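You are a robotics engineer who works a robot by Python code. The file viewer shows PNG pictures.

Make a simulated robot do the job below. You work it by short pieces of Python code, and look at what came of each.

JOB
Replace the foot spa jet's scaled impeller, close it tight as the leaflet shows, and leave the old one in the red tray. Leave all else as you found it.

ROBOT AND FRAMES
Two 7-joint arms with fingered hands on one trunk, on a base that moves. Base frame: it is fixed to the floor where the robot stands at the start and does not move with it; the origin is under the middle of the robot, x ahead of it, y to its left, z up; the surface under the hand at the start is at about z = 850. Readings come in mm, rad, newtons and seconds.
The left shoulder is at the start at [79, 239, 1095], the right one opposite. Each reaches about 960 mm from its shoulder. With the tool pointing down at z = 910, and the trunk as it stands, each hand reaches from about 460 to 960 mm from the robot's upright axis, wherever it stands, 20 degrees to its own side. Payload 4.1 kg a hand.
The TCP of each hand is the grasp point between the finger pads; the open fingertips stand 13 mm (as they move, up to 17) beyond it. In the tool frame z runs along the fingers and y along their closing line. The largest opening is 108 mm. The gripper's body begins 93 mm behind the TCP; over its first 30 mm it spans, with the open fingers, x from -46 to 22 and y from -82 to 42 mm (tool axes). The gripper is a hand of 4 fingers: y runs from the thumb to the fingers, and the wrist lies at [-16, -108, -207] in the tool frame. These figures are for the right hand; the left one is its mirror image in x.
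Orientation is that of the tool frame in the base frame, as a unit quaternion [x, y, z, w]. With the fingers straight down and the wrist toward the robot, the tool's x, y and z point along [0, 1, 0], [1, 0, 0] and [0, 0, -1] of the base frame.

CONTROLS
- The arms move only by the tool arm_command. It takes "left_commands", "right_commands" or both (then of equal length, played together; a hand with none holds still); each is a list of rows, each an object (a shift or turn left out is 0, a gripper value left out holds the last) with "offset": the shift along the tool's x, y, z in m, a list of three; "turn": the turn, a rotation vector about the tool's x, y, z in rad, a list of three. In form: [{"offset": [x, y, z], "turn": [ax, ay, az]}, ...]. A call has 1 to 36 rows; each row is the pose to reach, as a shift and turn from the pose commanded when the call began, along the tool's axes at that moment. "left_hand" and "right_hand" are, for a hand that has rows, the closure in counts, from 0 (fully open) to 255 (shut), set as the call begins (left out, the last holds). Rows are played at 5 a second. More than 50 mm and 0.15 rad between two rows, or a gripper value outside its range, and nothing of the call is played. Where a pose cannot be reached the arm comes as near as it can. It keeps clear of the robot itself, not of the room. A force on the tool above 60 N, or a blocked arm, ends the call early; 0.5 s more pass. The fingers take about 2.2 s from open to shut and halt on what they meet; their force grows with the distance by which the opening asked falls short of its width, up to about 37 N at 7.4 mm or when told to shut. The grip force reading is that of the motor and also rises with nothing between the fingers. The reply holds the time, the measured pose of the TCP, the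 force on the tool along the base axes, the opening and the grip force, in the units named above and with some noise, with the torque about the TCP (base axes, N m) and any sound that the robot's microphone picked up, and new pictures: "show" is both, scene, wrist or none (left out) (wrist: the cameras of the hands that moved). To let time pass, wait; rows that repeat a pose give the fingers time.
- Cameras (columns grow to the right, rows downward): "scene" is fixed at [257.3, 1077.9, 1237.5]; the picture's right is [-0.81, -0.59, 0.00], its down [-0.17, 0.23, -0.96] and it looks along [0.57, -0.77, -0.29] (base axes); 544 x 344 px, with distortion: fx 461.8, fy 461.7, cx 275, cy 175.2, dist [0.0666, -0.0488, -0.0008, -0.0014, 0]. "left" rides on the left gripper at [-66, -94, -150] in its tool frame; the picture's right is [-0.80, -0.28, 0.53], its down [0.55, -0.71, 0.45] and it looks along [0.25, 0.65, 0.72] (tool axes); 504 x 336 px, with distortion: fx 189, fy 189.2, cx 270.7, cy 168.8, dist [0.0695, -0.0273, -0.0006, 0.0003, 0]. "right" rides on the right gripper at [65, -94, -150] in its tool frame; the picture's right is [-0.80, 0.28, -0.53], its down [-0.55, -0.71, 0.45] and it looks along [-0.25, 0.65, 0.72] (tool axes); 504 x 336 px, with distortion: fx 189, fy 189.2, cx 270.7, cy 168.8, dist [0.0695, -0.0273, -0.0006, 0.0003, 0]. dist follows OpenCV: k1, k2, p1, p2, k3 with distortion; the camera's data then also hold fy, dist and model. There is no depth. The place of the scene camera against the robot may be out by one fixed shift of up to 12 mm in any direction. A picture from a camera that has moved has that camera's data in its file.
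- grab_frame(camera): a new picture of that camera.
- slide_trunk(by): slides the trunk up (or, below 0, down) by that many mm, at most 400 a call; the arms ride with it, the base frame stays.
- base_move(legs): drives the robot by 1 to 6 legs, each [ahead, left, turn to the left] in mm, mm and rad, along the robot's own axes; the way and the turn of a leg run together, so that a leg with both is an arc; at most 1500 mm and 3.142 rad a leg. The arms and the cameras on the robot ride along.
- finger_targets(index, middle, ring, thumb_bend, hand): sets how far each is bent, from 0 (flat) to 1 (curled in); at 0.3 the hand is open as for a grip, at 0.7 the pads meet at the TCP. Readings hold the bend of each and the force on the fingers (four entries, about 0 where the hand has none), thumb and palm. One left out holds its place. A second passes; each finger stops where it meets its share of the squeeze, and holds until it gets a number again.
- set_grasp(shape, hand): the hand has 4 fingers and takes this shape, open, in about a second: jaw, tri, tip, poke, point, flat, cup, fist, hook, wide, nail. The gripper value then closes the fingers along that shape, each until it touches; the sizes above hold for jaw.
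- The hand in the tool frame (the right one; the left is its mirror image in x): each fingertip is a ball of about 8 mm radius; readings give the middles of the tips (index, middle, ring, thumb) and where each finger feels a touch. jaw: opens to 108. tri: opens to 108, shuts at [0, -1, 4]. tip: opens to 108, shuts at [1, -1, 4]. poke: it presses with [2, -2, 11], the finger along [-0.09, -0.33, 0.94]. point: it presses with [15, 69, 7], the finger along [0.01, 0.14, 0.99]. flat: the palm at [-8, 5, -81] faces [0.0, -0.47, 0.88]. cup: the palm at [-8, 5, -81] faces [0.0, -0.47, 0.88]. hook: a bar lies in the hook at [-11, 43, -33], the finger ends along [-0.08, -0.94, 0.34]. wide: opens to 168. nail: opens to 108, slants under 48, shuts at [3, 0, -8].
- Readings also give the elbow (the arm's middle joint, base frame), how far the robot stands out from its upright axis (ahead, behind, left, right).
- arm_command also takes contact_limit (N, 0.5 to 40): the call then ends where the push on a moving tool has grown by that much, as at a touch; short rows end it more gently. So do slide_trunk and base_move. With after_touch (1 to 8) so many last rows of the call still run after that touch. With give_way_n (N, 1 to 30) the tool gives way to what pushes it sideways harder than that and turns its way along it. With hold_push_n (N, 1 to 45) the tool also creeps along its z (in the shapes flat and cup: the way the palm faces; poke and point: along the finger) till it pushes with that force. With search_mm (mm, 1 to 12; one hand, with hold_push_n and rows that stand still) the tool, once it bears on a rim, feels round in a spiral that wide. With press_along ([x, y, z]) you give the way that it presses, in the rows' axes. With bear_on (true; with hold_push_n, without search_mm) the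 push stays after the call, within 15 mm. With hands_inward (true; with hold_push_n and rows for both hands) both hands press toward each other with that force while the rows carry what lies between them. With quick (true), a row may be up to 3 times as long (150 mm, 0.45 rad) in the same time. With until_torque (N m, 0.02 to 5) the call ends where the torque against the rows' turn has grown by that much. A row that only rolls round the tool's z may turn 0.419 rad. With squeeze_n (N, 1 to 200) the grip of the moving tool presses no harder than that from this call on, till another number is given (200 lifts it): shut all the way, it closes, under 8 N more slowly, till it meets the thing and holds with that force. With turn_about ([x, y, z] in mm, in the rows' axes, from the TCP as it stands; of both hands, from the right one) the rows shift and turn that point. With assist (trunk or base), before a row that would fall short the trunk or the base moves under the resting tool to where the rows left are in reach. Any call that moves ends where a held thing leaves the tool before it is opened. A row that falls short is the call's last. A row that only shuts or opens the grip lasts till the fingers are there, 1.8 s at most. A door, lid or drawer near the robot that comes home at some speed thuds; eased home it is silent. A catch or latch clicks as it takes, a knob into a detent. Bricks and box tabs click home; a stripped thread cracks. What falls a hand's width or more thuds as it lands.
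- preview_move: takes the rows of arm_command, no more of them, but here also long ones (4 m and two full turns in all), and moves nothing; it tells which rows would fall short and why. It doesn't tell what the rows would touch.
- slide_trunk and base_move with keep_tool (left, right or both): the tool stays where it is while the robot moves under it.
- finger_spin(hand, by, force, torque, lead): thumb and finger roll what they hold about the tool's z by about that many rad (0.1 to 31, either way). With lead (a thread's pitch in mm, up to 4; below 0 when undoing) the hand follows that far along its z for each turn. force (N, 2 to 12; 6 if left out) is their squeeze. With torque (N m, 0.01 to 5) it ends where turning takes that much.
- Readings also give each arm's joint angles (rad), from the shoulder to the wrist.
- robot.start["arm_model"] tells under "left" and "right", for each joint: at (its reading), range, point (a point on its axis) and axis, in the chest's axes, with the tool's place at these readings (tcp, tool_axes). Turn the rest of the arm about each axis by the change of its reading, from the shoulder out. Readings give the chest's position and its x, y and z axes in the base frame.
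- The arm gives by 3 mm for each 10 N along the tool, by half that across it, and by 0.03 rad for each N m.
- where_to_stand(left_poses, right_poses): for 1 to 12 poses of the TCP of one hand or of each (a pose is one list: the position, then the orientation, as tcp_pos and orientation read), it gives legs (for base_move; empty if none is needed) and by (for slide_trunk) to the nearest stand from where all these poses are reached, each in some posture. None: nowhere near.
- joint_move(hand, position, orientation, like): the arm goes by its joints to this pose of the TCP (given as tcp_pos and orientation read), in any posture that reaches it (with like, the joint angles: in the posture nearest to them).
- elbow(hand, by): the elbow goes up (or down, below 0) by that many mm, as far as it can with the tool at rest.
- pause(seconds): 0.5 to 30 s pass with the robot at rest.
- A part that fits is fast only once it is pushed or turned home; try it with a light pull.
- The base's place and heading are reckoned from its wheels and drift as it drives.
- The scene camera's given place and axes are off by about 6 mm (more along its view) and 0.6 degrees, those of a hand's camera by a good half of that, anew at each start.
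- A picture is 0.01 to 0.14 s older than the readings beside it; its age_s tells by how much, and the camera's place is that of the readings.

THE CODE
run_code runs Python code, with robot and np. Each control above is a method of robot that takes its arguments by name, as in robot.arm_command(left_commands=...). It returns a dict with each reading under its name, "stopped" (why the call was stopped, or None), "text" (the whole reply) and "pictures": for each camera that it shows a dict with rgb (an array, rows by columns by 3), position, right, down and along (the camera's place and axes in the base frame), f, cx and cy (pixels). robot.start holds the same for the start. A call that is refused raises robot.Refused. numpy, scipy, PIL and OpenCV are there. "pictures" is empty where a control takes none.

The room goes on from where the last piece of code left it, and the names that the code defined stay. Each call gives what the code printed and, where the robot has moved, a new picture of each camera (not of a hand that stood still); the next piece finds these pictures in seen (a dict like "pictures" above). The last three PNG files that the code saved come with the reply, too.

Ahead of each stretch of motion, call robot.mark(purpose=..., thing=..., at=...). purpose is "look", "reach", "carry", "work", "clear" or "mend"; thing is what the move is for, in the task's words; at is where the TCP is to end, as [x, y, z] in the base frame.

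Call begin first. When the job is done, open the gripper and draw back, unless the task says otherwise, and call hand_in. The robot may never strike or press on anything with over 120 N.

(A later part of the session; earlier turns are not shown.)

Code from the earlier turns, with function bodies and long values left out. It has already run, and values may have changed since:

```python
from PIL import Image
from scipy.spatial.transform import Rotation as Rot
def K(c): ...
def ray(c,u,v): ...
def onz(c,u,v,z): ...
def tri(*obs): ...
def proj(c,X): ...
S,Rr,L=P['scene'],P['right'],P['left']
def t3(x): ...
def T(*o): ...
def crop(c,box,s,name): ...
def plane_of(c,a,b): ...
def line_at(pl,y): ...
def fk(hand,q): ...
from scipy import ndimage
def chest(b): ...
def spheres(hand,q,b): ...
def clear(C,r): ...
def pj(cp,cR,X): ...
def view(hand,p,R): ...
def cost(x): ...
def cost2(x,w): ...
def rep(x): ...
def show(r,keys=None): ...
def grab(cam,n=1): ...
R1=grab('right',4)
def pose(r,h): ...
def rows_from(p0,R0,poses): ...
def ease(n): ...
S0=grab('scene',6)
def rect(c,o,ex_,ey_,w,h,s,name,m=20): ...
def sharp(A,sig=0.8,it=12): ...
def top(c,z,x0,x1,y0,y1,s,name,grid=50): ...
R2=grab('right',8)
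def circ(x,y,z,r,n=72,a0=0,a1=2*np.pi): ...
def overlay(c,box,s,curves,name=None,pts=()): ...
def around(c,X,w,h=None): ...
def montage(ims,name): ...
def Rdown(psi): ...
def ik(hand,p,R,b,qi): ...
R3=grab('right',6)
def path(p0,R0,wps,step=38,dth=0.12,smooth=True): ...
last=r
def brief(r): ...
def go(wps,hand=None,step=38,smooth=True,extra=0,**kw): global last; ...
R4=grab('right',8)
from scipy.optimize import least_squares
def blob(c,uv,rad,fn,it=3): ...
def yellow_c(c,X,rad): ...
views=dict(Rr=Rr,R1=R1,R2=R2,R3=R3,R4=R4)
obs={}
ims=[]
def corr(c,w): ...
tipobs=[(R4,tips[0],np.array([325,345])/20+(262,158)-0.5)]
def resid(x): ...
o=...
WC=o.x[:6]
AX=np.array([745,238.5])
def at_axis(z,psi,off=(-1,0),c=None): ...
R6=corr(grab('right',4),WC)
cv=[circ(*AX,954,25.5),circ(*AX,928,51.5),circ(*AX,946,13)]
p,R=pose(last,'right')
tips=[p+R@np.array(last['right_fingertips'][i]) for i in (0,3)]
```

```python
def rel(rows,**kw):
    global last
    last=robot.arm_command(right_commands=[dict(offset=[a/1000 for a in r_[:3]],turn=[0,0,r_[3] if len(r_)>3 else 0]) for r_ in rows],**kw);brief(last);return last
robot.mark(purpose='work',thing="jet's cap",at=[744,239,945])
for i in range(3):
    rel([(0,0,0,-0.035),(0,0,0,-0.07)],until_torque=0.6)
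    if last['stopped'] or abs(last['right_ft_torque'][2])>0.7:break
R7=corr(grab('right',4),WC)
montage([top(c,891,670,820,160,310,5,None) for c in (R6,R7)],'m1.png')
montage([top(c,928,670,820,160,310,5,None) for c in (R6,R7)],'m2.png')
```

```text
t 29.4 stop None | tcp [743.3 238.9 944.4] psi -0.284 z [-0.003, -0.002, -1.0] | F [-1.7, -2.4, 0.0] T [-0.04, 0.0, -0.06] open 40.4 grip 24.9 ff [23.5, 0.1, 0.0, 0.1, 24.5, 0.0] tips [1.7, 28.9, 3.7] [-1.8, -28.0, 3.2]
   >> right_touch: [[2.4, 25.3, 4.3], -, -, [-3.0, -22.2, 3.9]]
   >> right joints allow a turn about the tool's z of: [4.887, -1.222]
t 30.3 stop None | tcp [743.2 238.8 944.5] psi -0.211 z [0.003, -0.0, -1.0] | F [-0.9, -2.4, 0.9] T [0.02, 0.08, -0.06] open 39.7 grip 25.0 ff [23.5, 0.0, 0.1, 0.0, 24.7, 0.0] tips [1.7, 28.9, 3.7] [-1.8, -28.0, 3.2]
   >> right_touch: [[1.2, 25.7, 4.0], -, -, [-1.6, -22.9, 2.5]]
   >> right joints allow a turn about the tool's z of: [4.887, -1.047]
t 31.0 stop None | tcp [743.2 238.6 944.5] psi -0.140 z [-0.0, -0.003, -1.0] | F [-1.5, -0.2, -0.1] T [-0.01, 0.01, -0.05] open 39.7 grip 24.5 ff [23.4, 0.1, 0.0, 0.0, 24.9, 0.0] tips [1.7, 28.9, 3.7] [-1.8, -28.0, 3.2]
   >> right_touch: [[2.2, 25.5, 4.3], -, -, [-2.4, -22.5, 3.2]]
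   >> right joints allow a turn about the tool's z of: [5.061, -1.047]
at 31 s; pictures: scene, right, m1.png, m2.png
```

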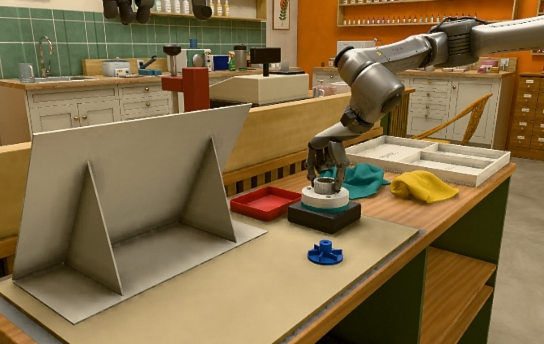

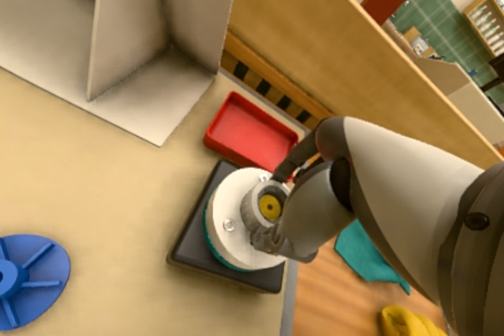

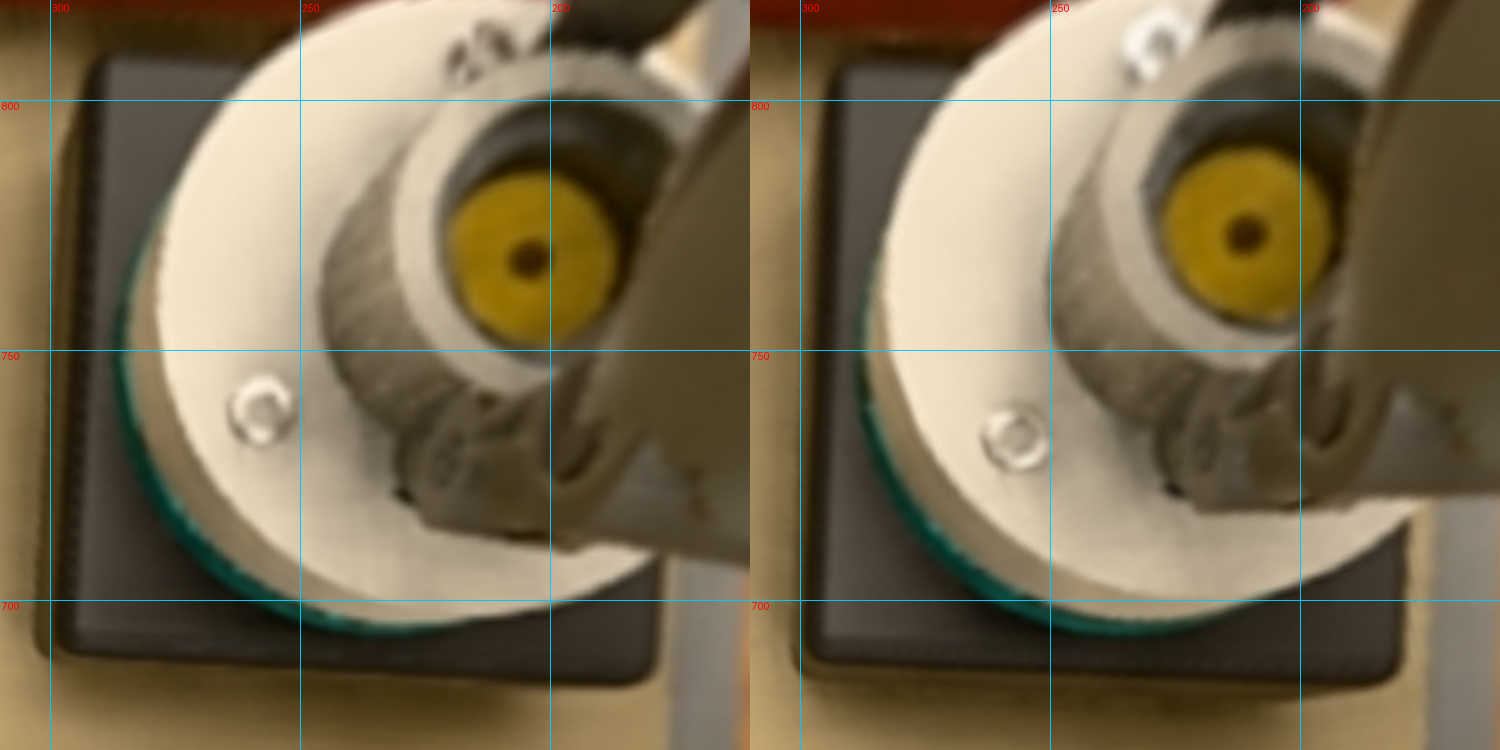

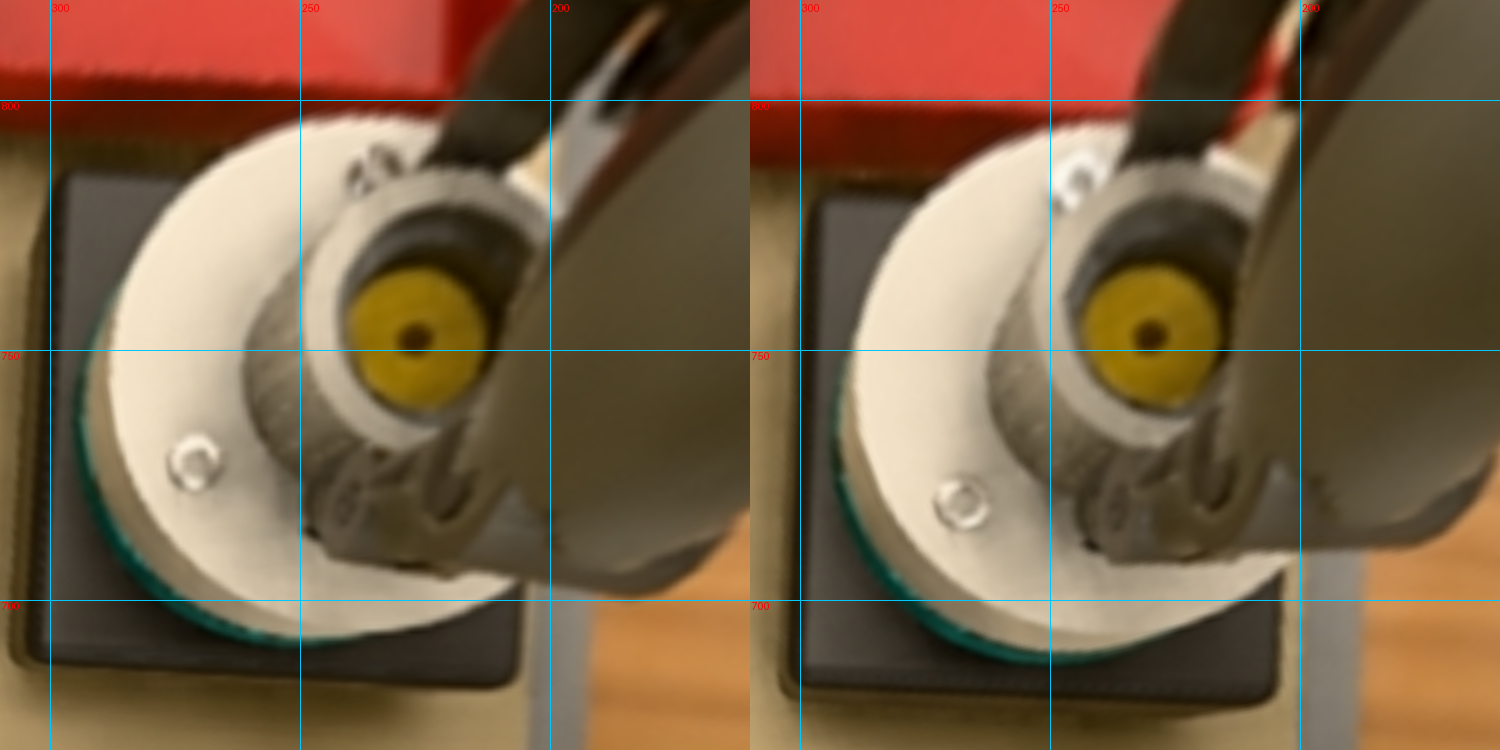

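```python
robot.mark(purpose='work',thing="jet's cap",at=[744,239,950])
last=robot.finger_spin(hand='right',by=-6.3,force=8,lead=-2.5);brief(last)
R8=corr(grab('right',4),WC);S8=grab('scene',6)
def side(cs,name,box=(280,150,370,240),s=8):
    montage([overlay(c,box,s,[]) for c in cs],name)
side([S0,S8],'m1.png');montage([top(c,928,670,820,160,310,5,None) for c in (R7,R8)],'m2.png')
```

```text
t 74.5 stop None | tcp [744.1 237.2 948.4] psi -0.116 z [-0.008, 0.0, -1.0] | F [0.4, 0.0, -0.3] T [0.02, 0.0, 0.0] open 88.3 grip 0.0 ff [0.0, 0.0, 0.1, 0.0, 0.0, 0.0] tips [-0.9, 48.6, 5.6] [-6.0, -50.5, 4.1]
   >> fingers rolled: -6.301
   >> strokes: 3
at 75 s; pictures: scene, right, m1.png, m2.png
```

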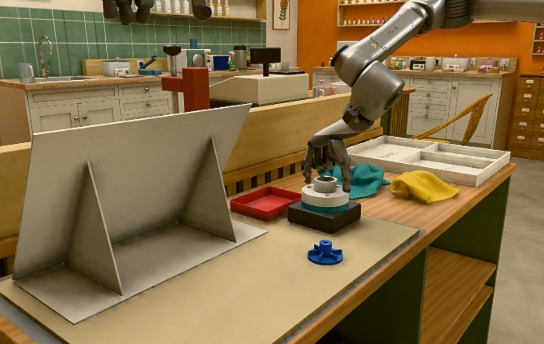

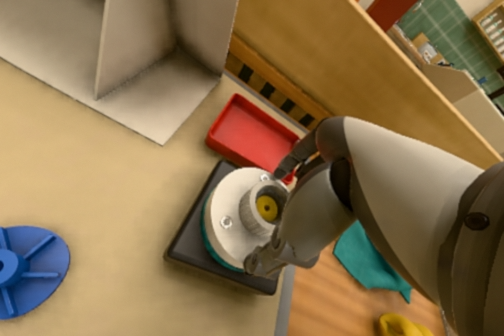

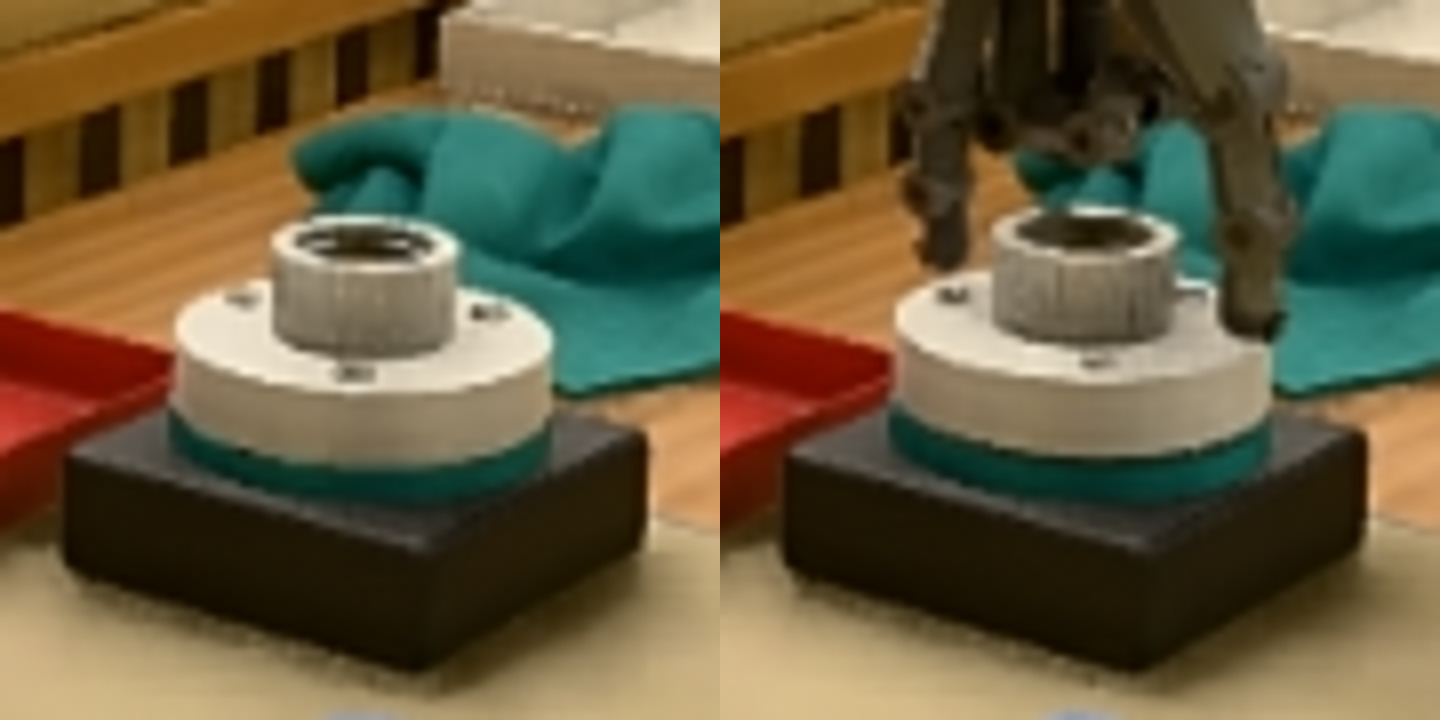

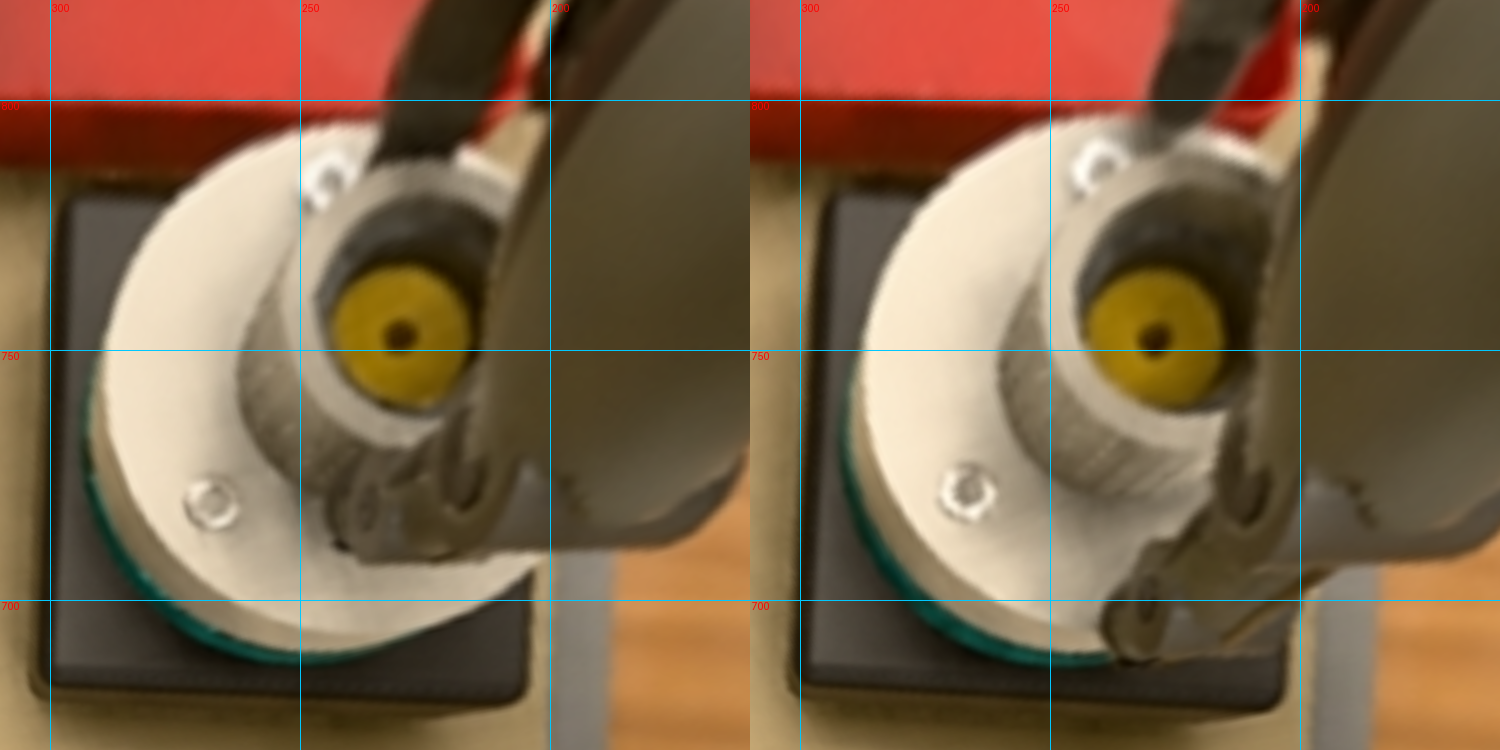

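```python
d=np.abs(S8['rgb'].astype(int)-S0['rgb'].astype(int)).max(2)
Image.fromarray(np.clip(d*5,0,255).astype(np.uint8)).resize((1088,688)).save('d.png')
print(last['text'])
```

```text
time: 74.5
left_tcp_pos: [637.7, 739.3, 1267.6]
left_orientation: [0.741, 0.671, 0.002, 0.001]
left_wrist_force: [-0.2, -0.1, 0.3]
left_mean force: [-0.03, 0.15, 0.02]
left_ft_torque: [0.02, 0.0, 0.03]
left_opening: 107.8
left_grip_force: 0.1
left_shape: jaw
left_bend: [0.3, 0.3, 0.3, 0.3]
left_finger forces: [0.1, 0.0, 0.0, 0.0, 0.1, 0.1]
left_fingertips: [[-9.4, 60.7, 4.3], [10.4, 62.0, 3.4], [27.1, 62.1, 0.3], [6.9, -61.7, 2.1]]
left_joint angles: [2.169, 2.272, -1.712, 2.222, 1.688, -1.337, 0.414]
left_elbow: [225.5, 835.8, 1331.5]
right_tcp_pos: [744.1, 237.2, 948.4]
right_orientation: [0.747, 0.665, -0.003, -0.003]
right_wrist_force: [0.4, 0.0, -0.3]
right_mean force: [0.4, 0.01, 0.09]
right_ft_torque: [0.02, 0.0, 0.0]
right_opening: 88.3
right_grip_force: 0.0
right_shape: tip
right_bend: [0.39, 0.93, 0.95, 0.37]
right_finger forces: [0.0, 0.0, 0.1, 0.0, 0.0, 0.0]
right_fingertips: [[-0.9, 48.6, 5.6], [-10.3, -3.5, -50.8], [-27.0, -8.2, -60.0], [-6.0, -50.5, 4.1]]
right_joint angles: [1.688, 0.426, -1.703, 1.66, -2.145, 1.197, -1.349]
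right_elbow: [601.8, -51.3, 1327.2]
trunk travel left (down, up): [-768.0, 172.0]
robot x, y, heading: [155.4, 241.8, -0.117]
stands out: [642.0, 289.0, 676.0, 314.0]
chest position: [162.9, 242.9, 1261.9]
chest axes: [[0.9926, -0.1215, -0.0031], [0.1215, 0.9926, -0.0023], [0.0033, 0.0019, 1.0]]
fingers rolled: -6.301
strokes: 3
at 75 s; pictures: d.png
```

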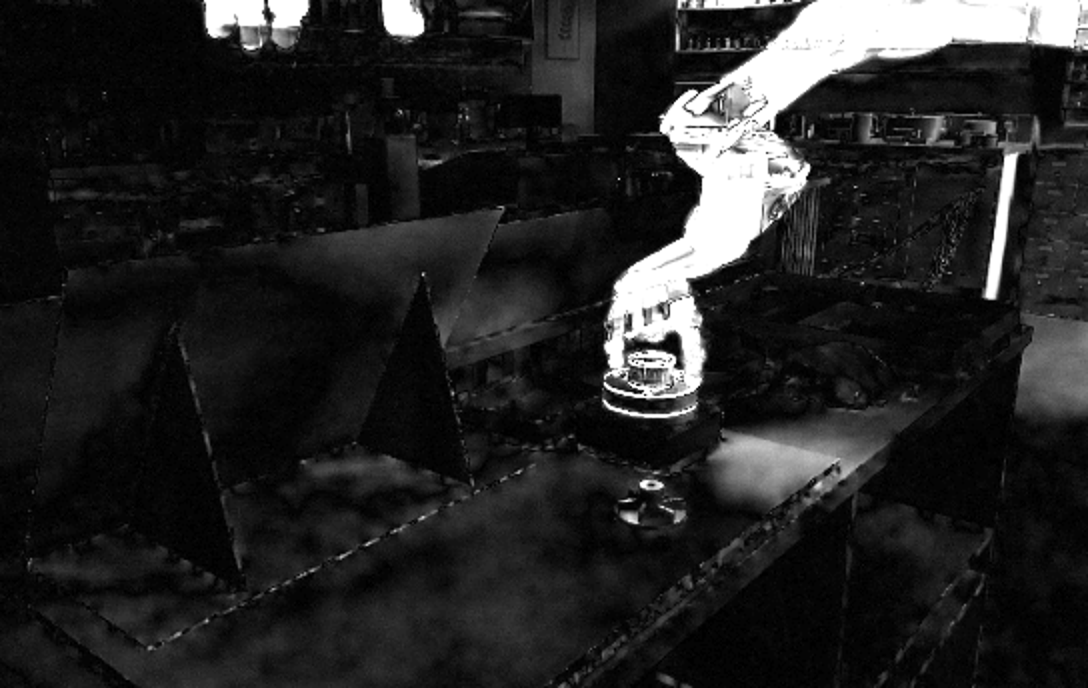

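```python
AX=np.array([744.6,238.2]);LOG=[]
def psi_of(r): R=pose(r,'right')[1];return np.arctan2(R[1,1],R[0,1])
def run(ps,hand=None,**kw):
    global last
    p0,R0=pose(last,'right')
    if hand is not None: kw['right_hand']=int(hand)
    last=robot.arm_command(right_commands=rows_from(p0,R0,ps),**kw);brief(last);return last
def swing(psi1,z1,hand=None,wait=0,extra=0,dth=0.14,off=(-0.3,0.5),**kw):
    p0,R0=pose(last,'right');a0=psi_of(last);n=max(1,int(np.ceil(abs(psi1-a0)/dth)))
    ps=[(p0,R0)]*wait+[at_axis(p0[2]+(z1-p0[2])*s,a0+(psi1-a0)*s,off) for s in np.arange(1,n+1)/n]
    return run(ps+[ps[-1]]*extra,hand,**kw)
def shut(sq,extra=0):
    global last
    last=robot.arm_command(right_commands=[dict(offset=[0,0,0],turn=[0,0,0])]*(1+extra),right_hand=255,squeeze_n=sq);brief(last)
    p,R=pose(last,'right');t=np.array(last['right_fingertips']);m=(t[0]+t[3])/2
    print('   pinch mid tool',m,'world',p+R@m);LOG.append((psi_of(last),p,m,last['right_opening']))
    return last
for ps_ in (-1.25,-1.0,0.75):
    p,R=at_axis(948,ps_);q,f=ik('right',p,R,np.array([156,239,-.121,170]),np.array(last['right_joint angles']))
    _,_,C,r_,_=spheres('right',q,np.array([156,239,-.121,170]));print(ps_,q,round(f,3),np.round(clear(C,r_)))
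robot.mark(purpose='work',thing="jet's cap",at=[744,238,950])
capturn=6.3+0.21
swing(-1.25,948,hand=105)
shut(12)
swing(0.75,948+1+1.5,extra=2);capturn+=2.0
print(last.get('right_mean force'))
```

```text
-1.25 [ 1.74  0.14 -1.79  1.16 -1.65  1.63 -0.67] 0.001 [ 45. 233.]
-1.0 [ 1.73  0.19 -1.76  1.29 -1.78  1.56 -0.8 ] 0.001 [ 72. 237.]
0.75 [ 1.64  0.59 -1.77  1.61 -1.89  0.55 -2.4 ] 0.002 [111. 213.]
t 76.7 stop None | tcp [744.9 238.5 948.1] psi -1.247 z [-0.001, -0.004, -1.0] | F [-0.4, -0.4, -0.1] T [-0.04, 0.0, 0.0] open 69.0 grip 0.0 ff [0.0, 0.0, 0.0, 0.1, 0.0, 0.1] tips [-0.6, 40.4, 5.1] [-3.7, -39.6, 3.0]
   >> right joints allow a turn about the tool's z of: [3.84, -2.094]
t 78.6 stop None | tcp [745.2 238.8 946.5] psi -1.245 z [-0.001, -0.004, -1.0] | F [1.7, -4.9, -0.3] T [-0.03, -0.02, 0.01] open 44.0 grip 12.0 ff [12.3, 0.0, 0.0, 0.0, 7.7, 0.1] tips [0.1, 28.3, 4.0] [-3.0, -30.9, 3.0]
   >> right_touch: [[0.0, 24.3, 4.0], -, -, [-2.2, -25.6, 3.5]]
   >> right joints allow a turn about the tool's z of: [3.84, -2.094]
   pinch mid tool [-1.45 -1.3   3.5 ] world [743.41 239.55 943.  ]
t 82.5 stop None | tcp [744.  239.6 949. ] psi 0.743 z [0.002, 0.004, -1.0] | F [4.0, 2.7, -4.7] T [-0.01, -0.02, -0.03] open 41.8 grip 12.1 ff [12.4, 0.1, 0.0, 0.0, 7.6, 0.1] tips [-0.4, 26.3, 3.6] [-3.4, -32.9, 3.3]
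   >> right_touch: [[0.1, 22.9, 4.3], -, -, [-1.7, -24.8, 3.7]]
   >> right joints allow a turn about the tool's z of: [5.934, 0.0]
[3.63, 2.81, -4.97]
at 83 s; pictures: scene, right
```

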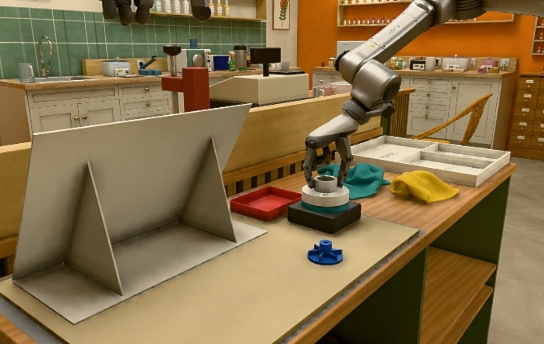

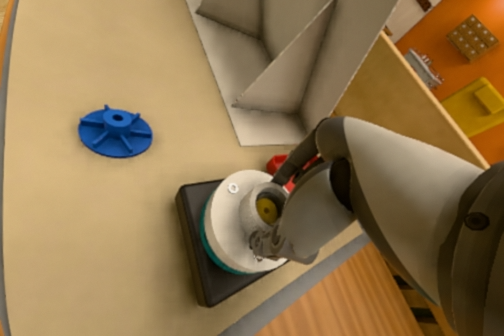

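```python
OFF=(-0.3,0.5)
CMD=at_axis(950.5,0.75,OFF)
def run(ps,hand=None,**kw):
    global last,CMD
    if hand is not None: kw['right_hand']=int(hand)
    last=robot.arm_command(right_commands=rows_from(*CMD,ps),**kw);brief(last)
    if last['stopped'] or any(k in kw for k in('hold_push_n','give_way_n')):
        p,R=pose(last,'right');F=np.array(last.get('right_mean force') or last['right_wrist_force']);CMD=(p-F*np.array([.15,.15,.3]),R);print('   resync',CMD[0])
    else: CMD=ps[-1]
    if last.get('right_mean force') is not None: print('   meanF',last['right_mean force'])
    return last
def cpsi(): return np.arctan2(CMD[1][1,1],CMD[1][0,1])
def swing(psi1,z1,hand=None,wait=0,extra=0,dth=0.2,off=None,c=None,**kw):
    off=OFF if off is None else off
    p0,R0=CMD;a0=cpsi();n=max(1,int(np.ceil(abs(psi1-a0)/0.14)))
    ps=[(p0,R0)]*wait+[at_axis(p0[2]+(z1-p0[2])*s,a0+(psi1-a0)*s,off,c) for s in np.arange(1,n+1)/n]
    return run(ps+[ps[-1]]*extra,hand,**kw)
def go(wps,hand=None,step=38,smooth=True,extra=0,wait=0,**kw):
    ps=[CMD]*wait+path(*CMD,wps,step=step,smooth=smooth);return run(ps+[ps[-1]]*extra,hand,**kw)
def mid():
    p,R=pose(last,'right');t=np.array(last['right_fingertips']);m=(t[0]+t[3])/2;return m,p+R@m
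def shut(sq,extra=0):
    run([CMD]*(1+extra),255,squeeze_n=sq);print('   pinch mid tool, world',*mid());return last
zc=949.0
for k in range(4):
    run([CMD],105)
    swing(-1.2,zc)
    shut(14)
    zc+=0.93;swing(0.75,zc+1.5,extra=2);capturn+=1.95
    print('=== turned',capturn)
    if last['stopped'] or last['right_mean force'][2]>-2.6:break
```

```text
t 85.2 stop None | tcp [744.4 239.7 948.5] psi 0.743 z [0.001, 0.008, -1.0] | F [0.0, -0.2, -0.6] T [-0.04, 0.03, 0.03] open 66.1 grip 0.1 ff [0.0, 0.2, 0.1, 0.0, 0.0, 0.0] tips [0.2, 40.2, 5.4] [-3.8, -40.2, 3.5]
   >> right joints allow a turn about the tool's z of: [5.934, 0.0]
   meanF [0.63, 0.5, -0.2]
t 88.4 stop None | tcp [743.7 239.9 950.5] psi -1.209 z [0.004, 0.003, -1.0] | F [0.2, -0.7, -0.1] T [0.0, 0.0, -0.01] open 66.3 grip 0.1 ff [0.0, 0.0, 0.1, 0.0, 0.0, 0.0] tips [0.2, 40.2, 5.4] [-3.8, -40.2, 3.5]
   >> right joints allow a turn about the tool's z of: [4.014, -1.92]
t 90.3 stop None | tcp [744.3 239.  950.5] psi -1.207 z [0.004, 0.001, -1.0] | F [-0.7, -1.2, 0.3] T [0.01, -0.02, 0.01] open 45.0 grip 14.2 ff [9.2, 0.0, 0.1, 0.0, 7.9, 0.1] tips [0.3, 31.0, 3.9] [-2.3, -29.5, 2.5]
   >> right_touch: [[0.4, 25.4, 4.4], -, -, [-3.6, -22.7, 2.8]]
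   >> right joints allow a turn about the tool's z of: [4.014, -1.92]
   meanF [0.28, -0.32, -0.06]
   pinch mid tool, world [-1.    0.75  3.2 ] [743.64 237.95 947.3 ]
t 94.0 stop None | tcp [744.7 237.3 951.2] psi 0.750 z [0.003, 0.003, -1.0] | F [0.6, -2.9, -0.5] T [0.01, -0.02, -0.03] open 42.1 grip 14.0 ff [11.8, 0.0, 0.1, 0.0, 12.7, 0.1] tips [0.7, 28.2, 3.8] [-1.7, -31.1, 3.6]
   >> right_touch: [[0.7, 25.0, 3.7], -, -, [-2.5, -23.9, 3.5]]
   >> right joints allow a turn about the tool's z of: [5.934, 0.0]
   meanF [-0.24, -3.53, -0.13]
=== turned 10.459999999999999
at 94 s; pictures: scene
```

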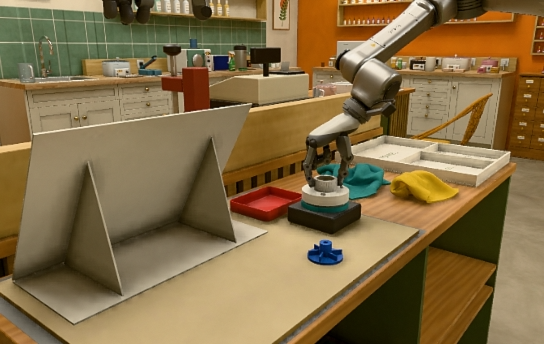

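```python
swing(0.75,CMD[0][2]+3,extra=2,contact_limit=6)
S9=grab('scene',6);side([S8,S9],'m1.png')
```

```text
t 95.0 stop stopped in row 2 (right hand): the force on the tool changed by as much as was asked; the commanded pose now lies on the row's line, as far along as the tool got | tcp [745.  236.9 951.2] psi 0.747 z [0.002, 0.006, -1.0] | F [-0.6, 0.0, -3.4] T [-0.05, -0.02, -0.01] open 41.8 grip 13.8 ff [11.9, 0.0, 0.1, 0.0, 13.2, 0.0] tips [0.9, 29.1, 4.4] [-1.7, -31.1, 3.6]
   >> right_touch: [[1.0, 24.6, 3.2], -, -, [-2.1, -24.1, 2.6]]
   >> right joints allow a turn about the tool's z of: [5.934, 0.0]
   >> stopped in row 2 (right hand): the force on the tool changed by as much as was asked; the commanded pose now lies on the row's line, as far along as the tool got
   resync [745.09 236.9  952.22]
at 95 s; pictures: scene, m1.png
```

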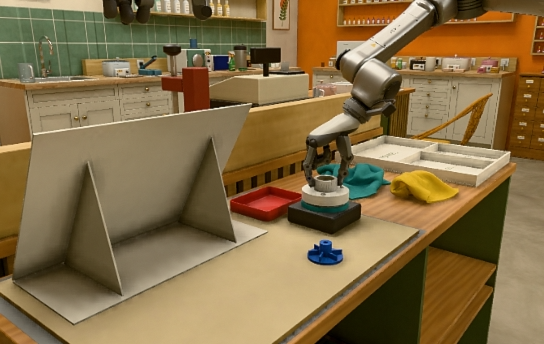

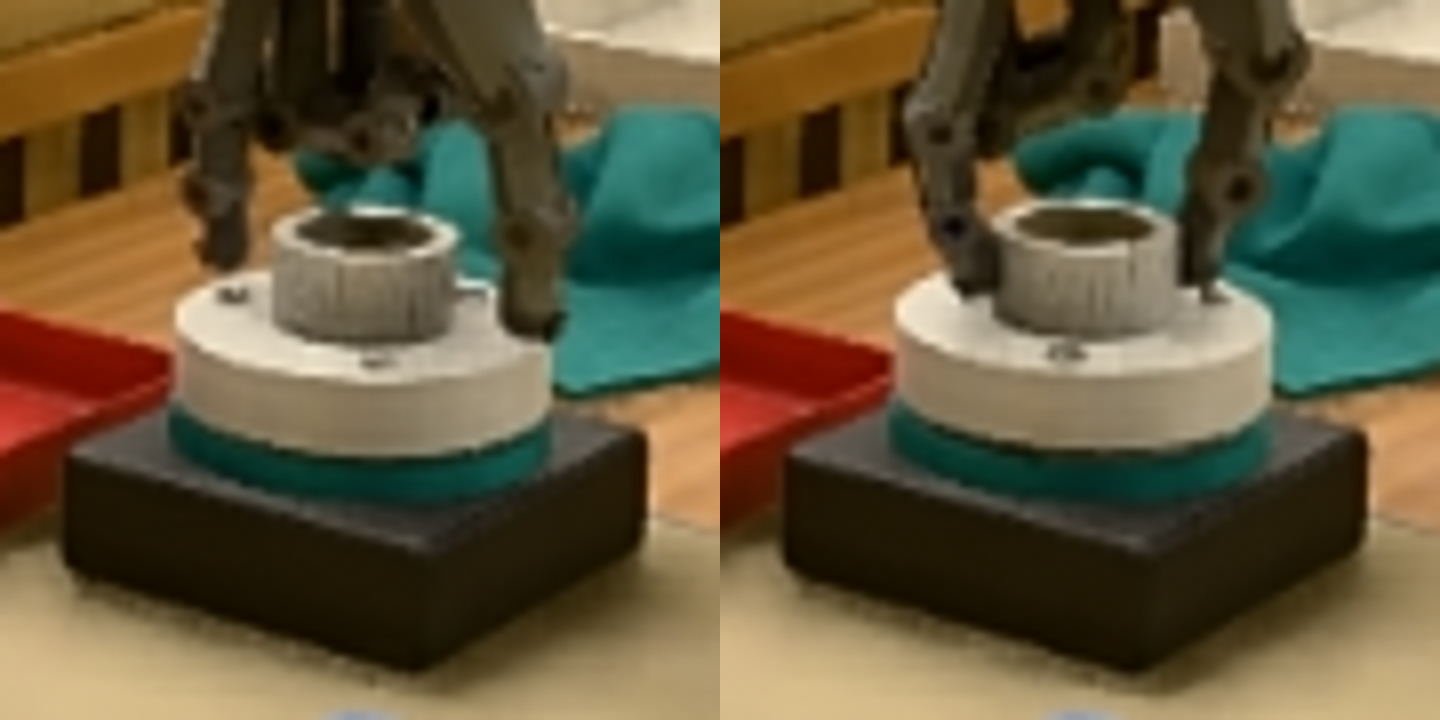

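```python
def unscrew_stroke(zg,op,sq,a0=-1.2,a1=0.75,pitch=3,pull=2.6):
    run([CMD],op)
    swing(a0,zg)
    shut(sq);z0=last['right_tcp_pos'][2]
    swing(a1,zg+pitch*(a1-a0)/6.283+pull,extra=2)
    dz=last['right_tcp_pos'][2]-z0;Fz=(last.get('right_mean force') or last['right_wrist_force'])[2]
    print('=== rise %.1f Fz %.1f'%(dz,Fz));return dz,Fz
zc=950.0
for k in range(4):
    dz,Fz=unscrew_stroke(zc,105,14);zc+=0.93;capturn+=1.95;print('turned',capturn)
    if last['stopped'] or Fz>-2.2:break
S9=grab('scene',6);side([S8,S9],'m1.png')
```

```text
t 96.5 stop None | tcp [745.5 238.  952.4] psi 0.752 z [0.002, 0.004, -1.0] | F [0.4, 0.1, 1.2] T [0.0, -0.02, 0.01] open 66.3 grip 0.0 ff [0.1, 0.1, 0.1, 0.0, 0.0, 0.0] tips [0.8, 39.9, 5.0] [-4.7, -40.9, 3.0]
   >> right joints allow a turn about the tool's z of: [5.934, 0.0]
   meanF [-0.36, 0.14, -1.01]
t 99.8 stop None | tcp [743.5 239.9 950. ] psi -1.192 z [0.002, -0.008, -1.0] | F [-0.2, 0.4, 0.1] T [-0.01, -0.01, 0.0] open 66.3 grip 0.1 ff [0.0, 0.0, 0.0, 0.1, 0.0, 0.1] tips [0.8, 39.9, 5.0] [-4.7, -40.9, 3.0]
   >> right joints allow a turn about the tool's z of: [4.014, -1.92]
t 102.3 stop None | tcp [742.1 239.2 950.5] psi -1.191 z [-0.001, -0.004, -1.0] | F [-0.9, -2.2, 0.2] T [-0.03, -0.02, 0.05] open 44.4 grip 13.9 ff [13.0, 0.1, 0.0, 0.1, 12.8, 0.0] tips [0.1, 32.0, 3.8] [-1.5, -28.1, 3.2]
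   >> right_touch: [[1.0, 27.0, 4.2], -, -, [-0.5, -23.0, 2.9]]
   >> right joints allow a turn about the tool's z of: [4.014, -1.92]
   meanF [-0.17, -0.37, -0.08]
   pinch mid tool, world [-0.7   1.95  3.5 ] [742.17 237.11 947.01]
t 106.0 stop None | tcp [744.1 235.7 951.5] psi 0.750 z [0.001, -0.003, -1.0] | F [2.2, -4.2, -2.4] T [0.01, -0.02, -0.04] open 43.4 grip 14.5 ff [12.4, 0.0, 0.1, 0.0, 13.1, 0.1] tips [-0.9, 29.9, 3.9] [-2.3, -28.2, 2.9]
   >> right_touch: [[-0.5, 26.4, 3.4], -, -, [-0.6, -24.5, 2.7]]
   >> right joints allow a turn about the tool's z of: [5.934, 0.0]
   meanF [1.94, -4.98, -2.66]
=== rise 1.0 Fz -2.7
turned 12.409999999999998
t 108.5 stop None | tcp [743.3 235.5 952.4] psi 0.754 z [0.0, -0.009, -1.0] | F [0.1, 0.5, -0.1] T [-0.04, 0.04, -0.01] open 66.6 grip 0.1 ff [0.0, 0.1, 0.0, 0.0, 0.2, 0.1] tips [-0.3, 39.6, 3.7] [-3.8, -40.1, 3.3]
   >> right joints allow a turn about the tool's z of: [5.934, 0.0]
   meanF [0.31, -0.26, -0.34]
t 111.6 stop None | tcp [744.7 239.2 950.9] psi -1.199 z [-0.002, 0.002, -1.0] | F [0.8, -0.3, 0.6] T [-0.02, 0.0, -0.02] open 66.5 grip 0.1 ff [0.0, 0.0, 0.0, 0.0, 0.0, 0.0] tips [-0.2, 38.8, 4.4] [-3.8, -40.1, 3.3]
   >> right joints allow a turn about the tool's z of: [4.014, -1.92]
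t 113.9 stop None | tcp [742.3 240.5 949.3] psi -1.194 z [-0.002, 0.002, -1.0] | F [-0.8, -0.2, 1.1] T [-0.01, -0.02, 0.06] open 44.7 grip 14.4 ff [12.8, 0.1, 0.0, 0.1, 12.8, 0.1] tips [0.1, 31.1, 4.4] [-1.8, -28.0, 3.0]
   >> right_touch: [[0.1, 27.1, 3.8], -, -, [-1.1, -22.4, 2.8]]
   >> right joints allow a turn about the tool's z of: [4.014, -1.92]
   meanF [0.2, -0.2, 0.07]
   pinch mid tool, world [-0.85  1.55  3.7 ] [742.07 238.75 945.6 ]
t 117.6 stop None | tcp [743.9 238.2 955.5] psi 0.752 z [-0.004, -0.0, -1.0] | F [0.5, -0.8, -0.2] T [-0.03, 0.0, -0.02] open 43.4 grip 14.0 ff [12.8, 0.0, 0.1, 0.1, 13.2, 0.0] tips [0.1, 31.1, 4.4] [-1.8, -28.0, 3.0]
   >> right_touch: [[0.0, 25.8, 4.5], -, -, [-1.5, -21.8, 3.3]]
   >> right joints allow a turn about the tool's z of: [5.934, 0.0]
   meanF [-0.13, -0.05, -0.18]
=== rise 6.2 Fz -0.2
turned 14.359999999999998
at 118 s; pictures: scene, m1.png
```

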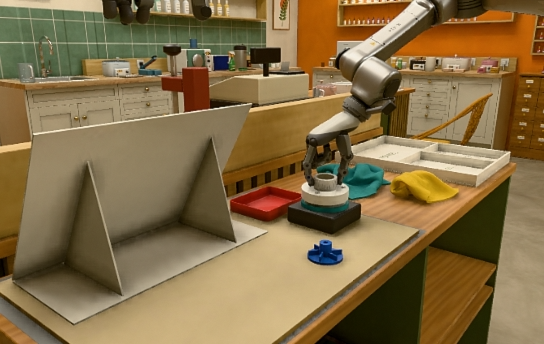

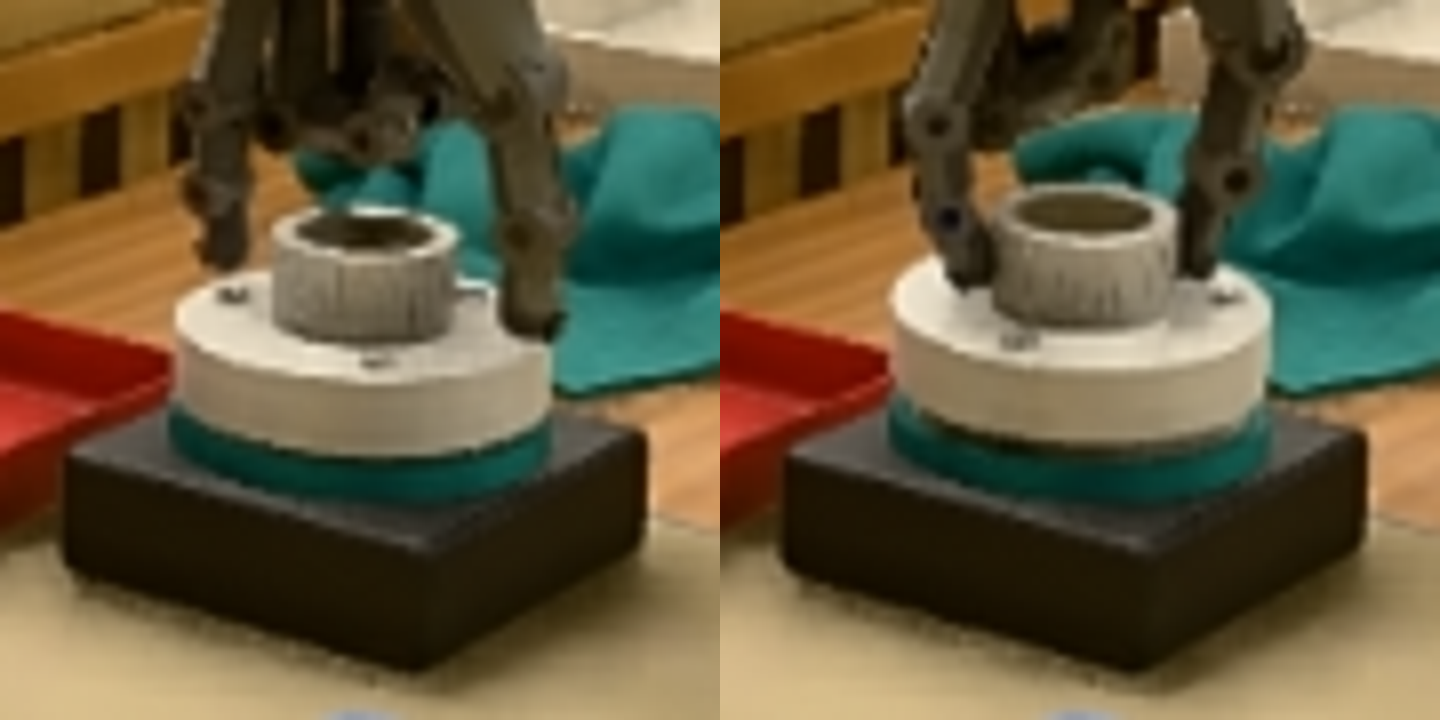

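```python
RcapFree=corr(grab('right',4),WC);capFree=pose(last,'right')
robot.mark(purpose='carry',thing="jet's cap",at=[690,530,900])
p,R=CMD
run([(p+[0,0,d],R) for d in (5,10,17,25,35,45,56)],contact_limit=6)
S10=grab('scene',6);R10=corr(grab('right',4),WC);side([S9,S10],'m1.png',box=(280,130,370,240))
overlay(R10,(150,110,350,310),6,[],'c1.png');
```

```text
t 120.3 stop None | tcp [ 743.6  240.1 1010. ] psi 0.752 z [-0.004, -0.0, -1.0] | F [0.6, 0.8, -1.1] T [-0.01, 0.0, 0.0] open 43.3 grip 14.1 ff [13.2, 0.1, 0.0, 0.0, 13.2, 0.0] tips [0.1, 31.1, 4.4] [-1.8, -28.0, 3.0]
   >> right_touch: [[-1.3, 25.5, 3.3], -, -, [-0.6, -22.6, 2.6]]
   >> right joints allow a turn about the tool's z of: [5.934, 0.0]
at 120 s; pictures: scene, right, m1.png, c1.png
```

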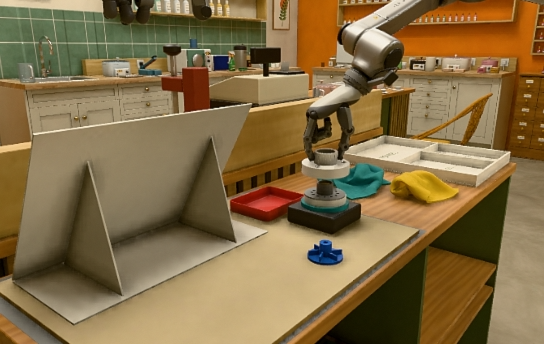

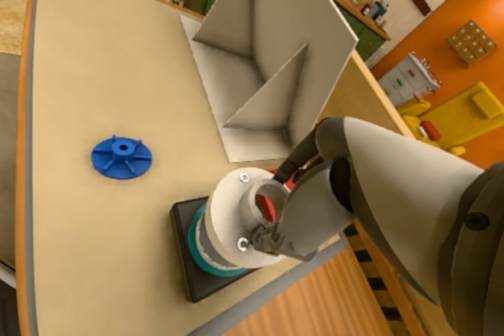

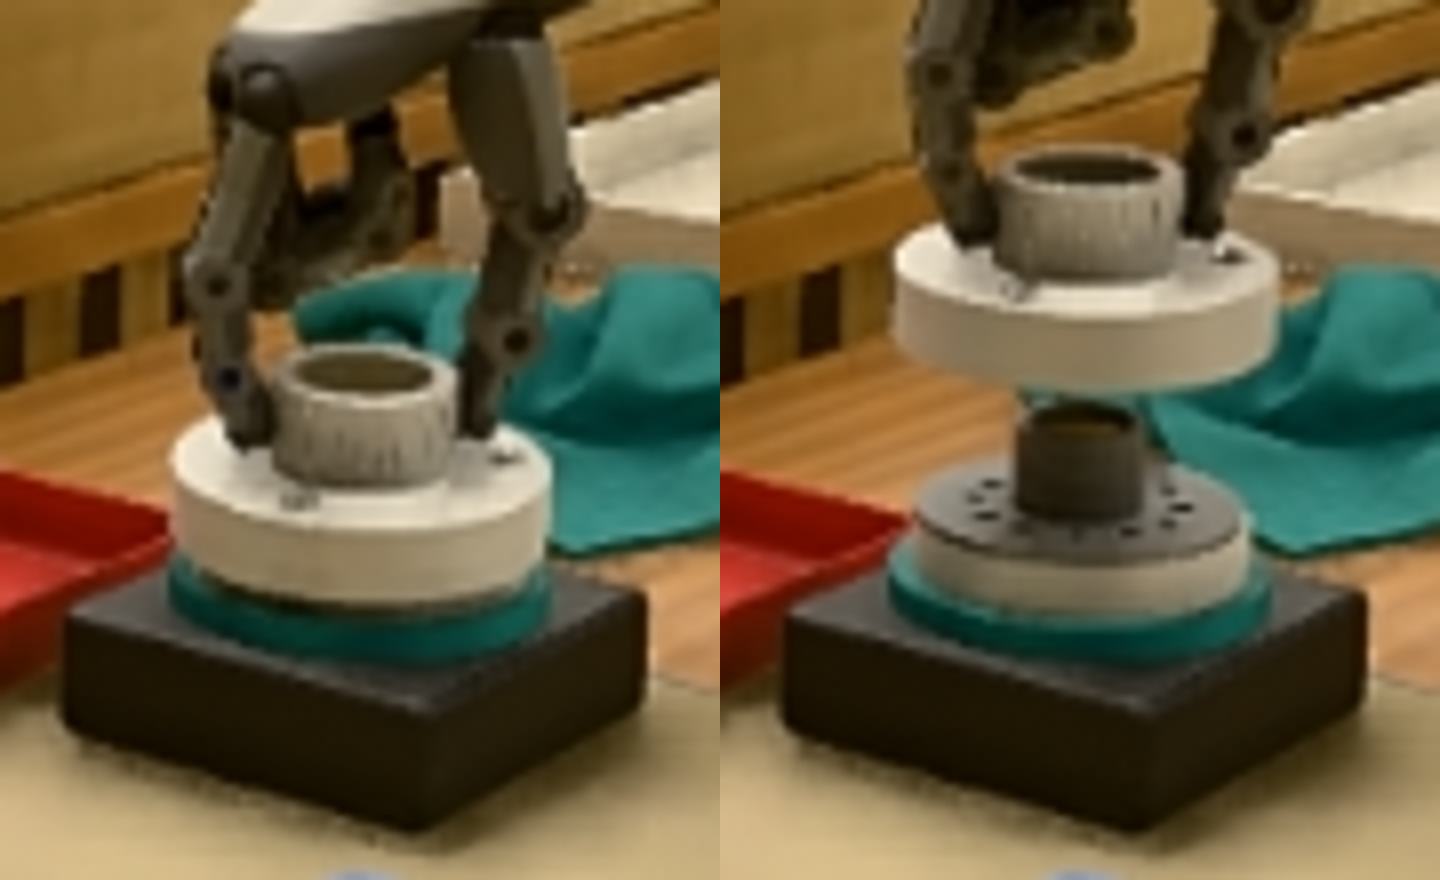

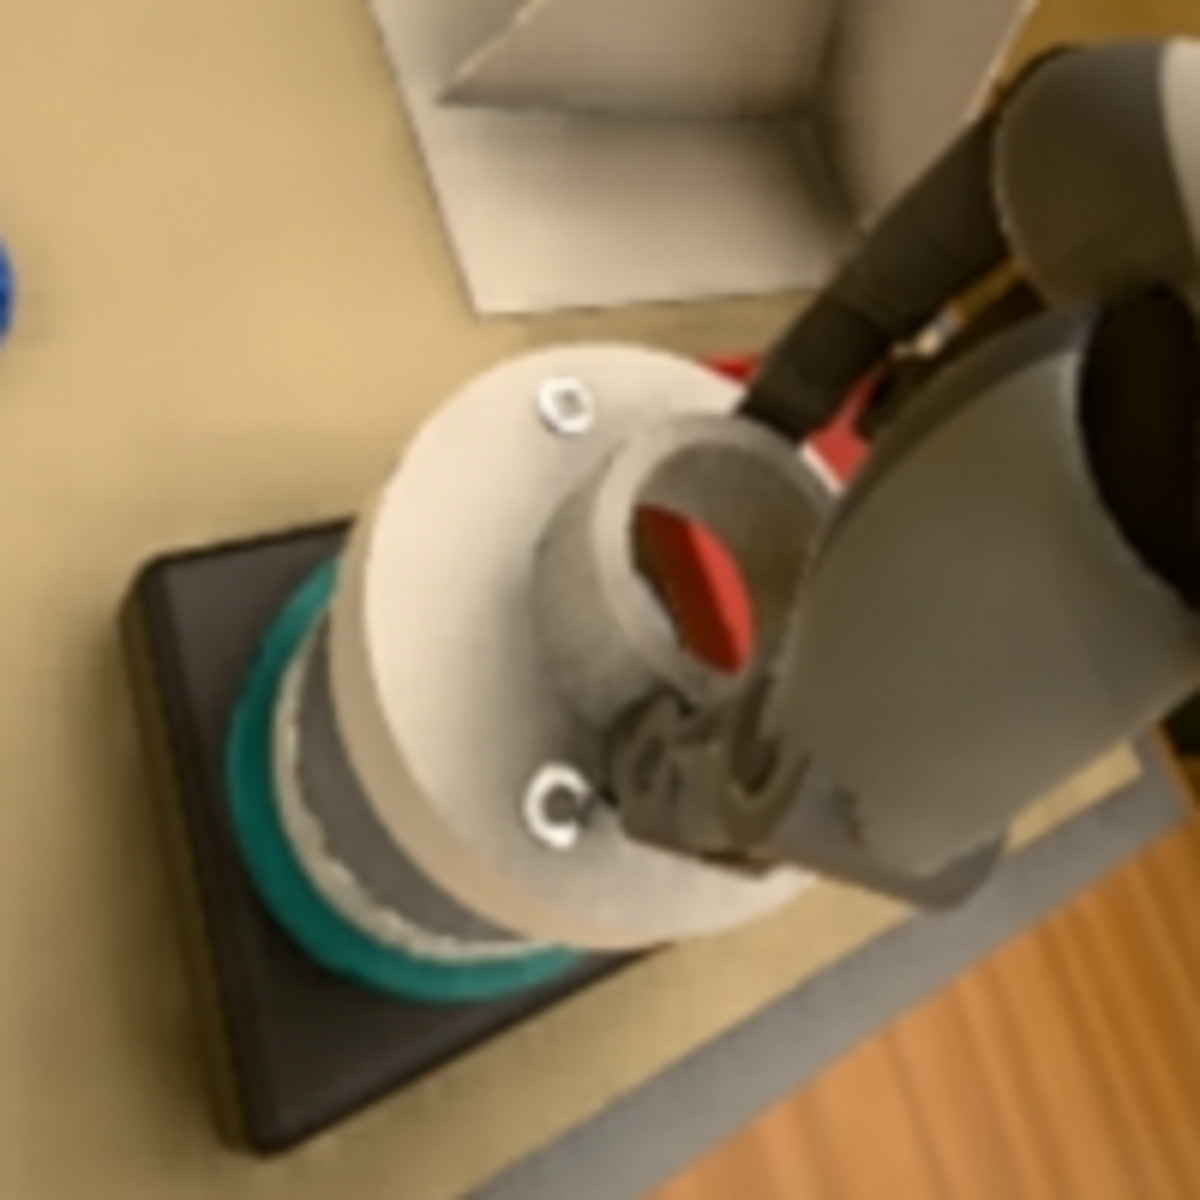

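```python
CAPXY=np.array([705,505.]);Rc=Rdown(0.45)
robot.mark(purpose='carry',thing="jet's cap",at=[705,505,897])
go([((738,300,1012),Rdown(0.68)),((715,450,985),Rdown(0.5)),((705,505,945),Rc),((705,505,910),Rc)])
p,R=CMD
run([(p-[0,0,d],R) for d in (4,8,11,14,17,20)],contact_limit=2.5)
R11=corr(grab('right',4),WC);S11=grab('scene',6)
overlay(R11,(150,110,350,310),6,[],'c1.png');side([S11],'m1.png',box=(200,150,380,320),s=6)
```

```text
t 123.2 stop None | tcp [702.3 504.6 909.5] psi 0.458 z [-0.002, -0.003, -1.0] | F [-0.6, -0.7, 0.1] T [0.01, -0.02, 0.0] open 43.3 grip 14.3 ff [13.0, 0.0, 0.1, 0.1, 13.1, 0.0] tips [0.1, 31.1, 4.4] [-1.8, -28.0, 3.0]
   >> right_touch: [[-0.8, 26.9, 5.1], -, -, [-0.9, -22.2, 3.0]]
   >> right joints allow a turn about the tool's z of: [0.524, -0.524]
t 124.9 stop stopped in row 6 (right hand): the force on the tool changed by as much as was asked; the commanded pose now lies on the row's line, as far along as the tool got | tcp [703.5 505.3 895.1] psi 0.458 z [0.001, -0.003, -1.0] | F [0.4, -0.3, -0.3] T [0.03, -0.01, 0.0] open 43.2 grip 14.2 ff [13.2, 0.0, 0.0, 0.0, 12.9, 0.0] tips [0.1, 31.1, 4.4] [-1.8, -28.0, 3.0]
   >> right_touch: [[-1.0, 26.0, 3.2], -, -, [-0.8, -21.6, 2.6]]
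   >> right joints allow a turn about the tool's z of: [0.698, -0.524]
   >> stopped in row 6 (right hand): the force on the tool changed by as much as was asked; the commanded pose now lies on the row's line, as far along as the tool got
   resync [703.44 505.35 895.19]
at 125 s; pictures: scene, right, c1.png, m1.png
```

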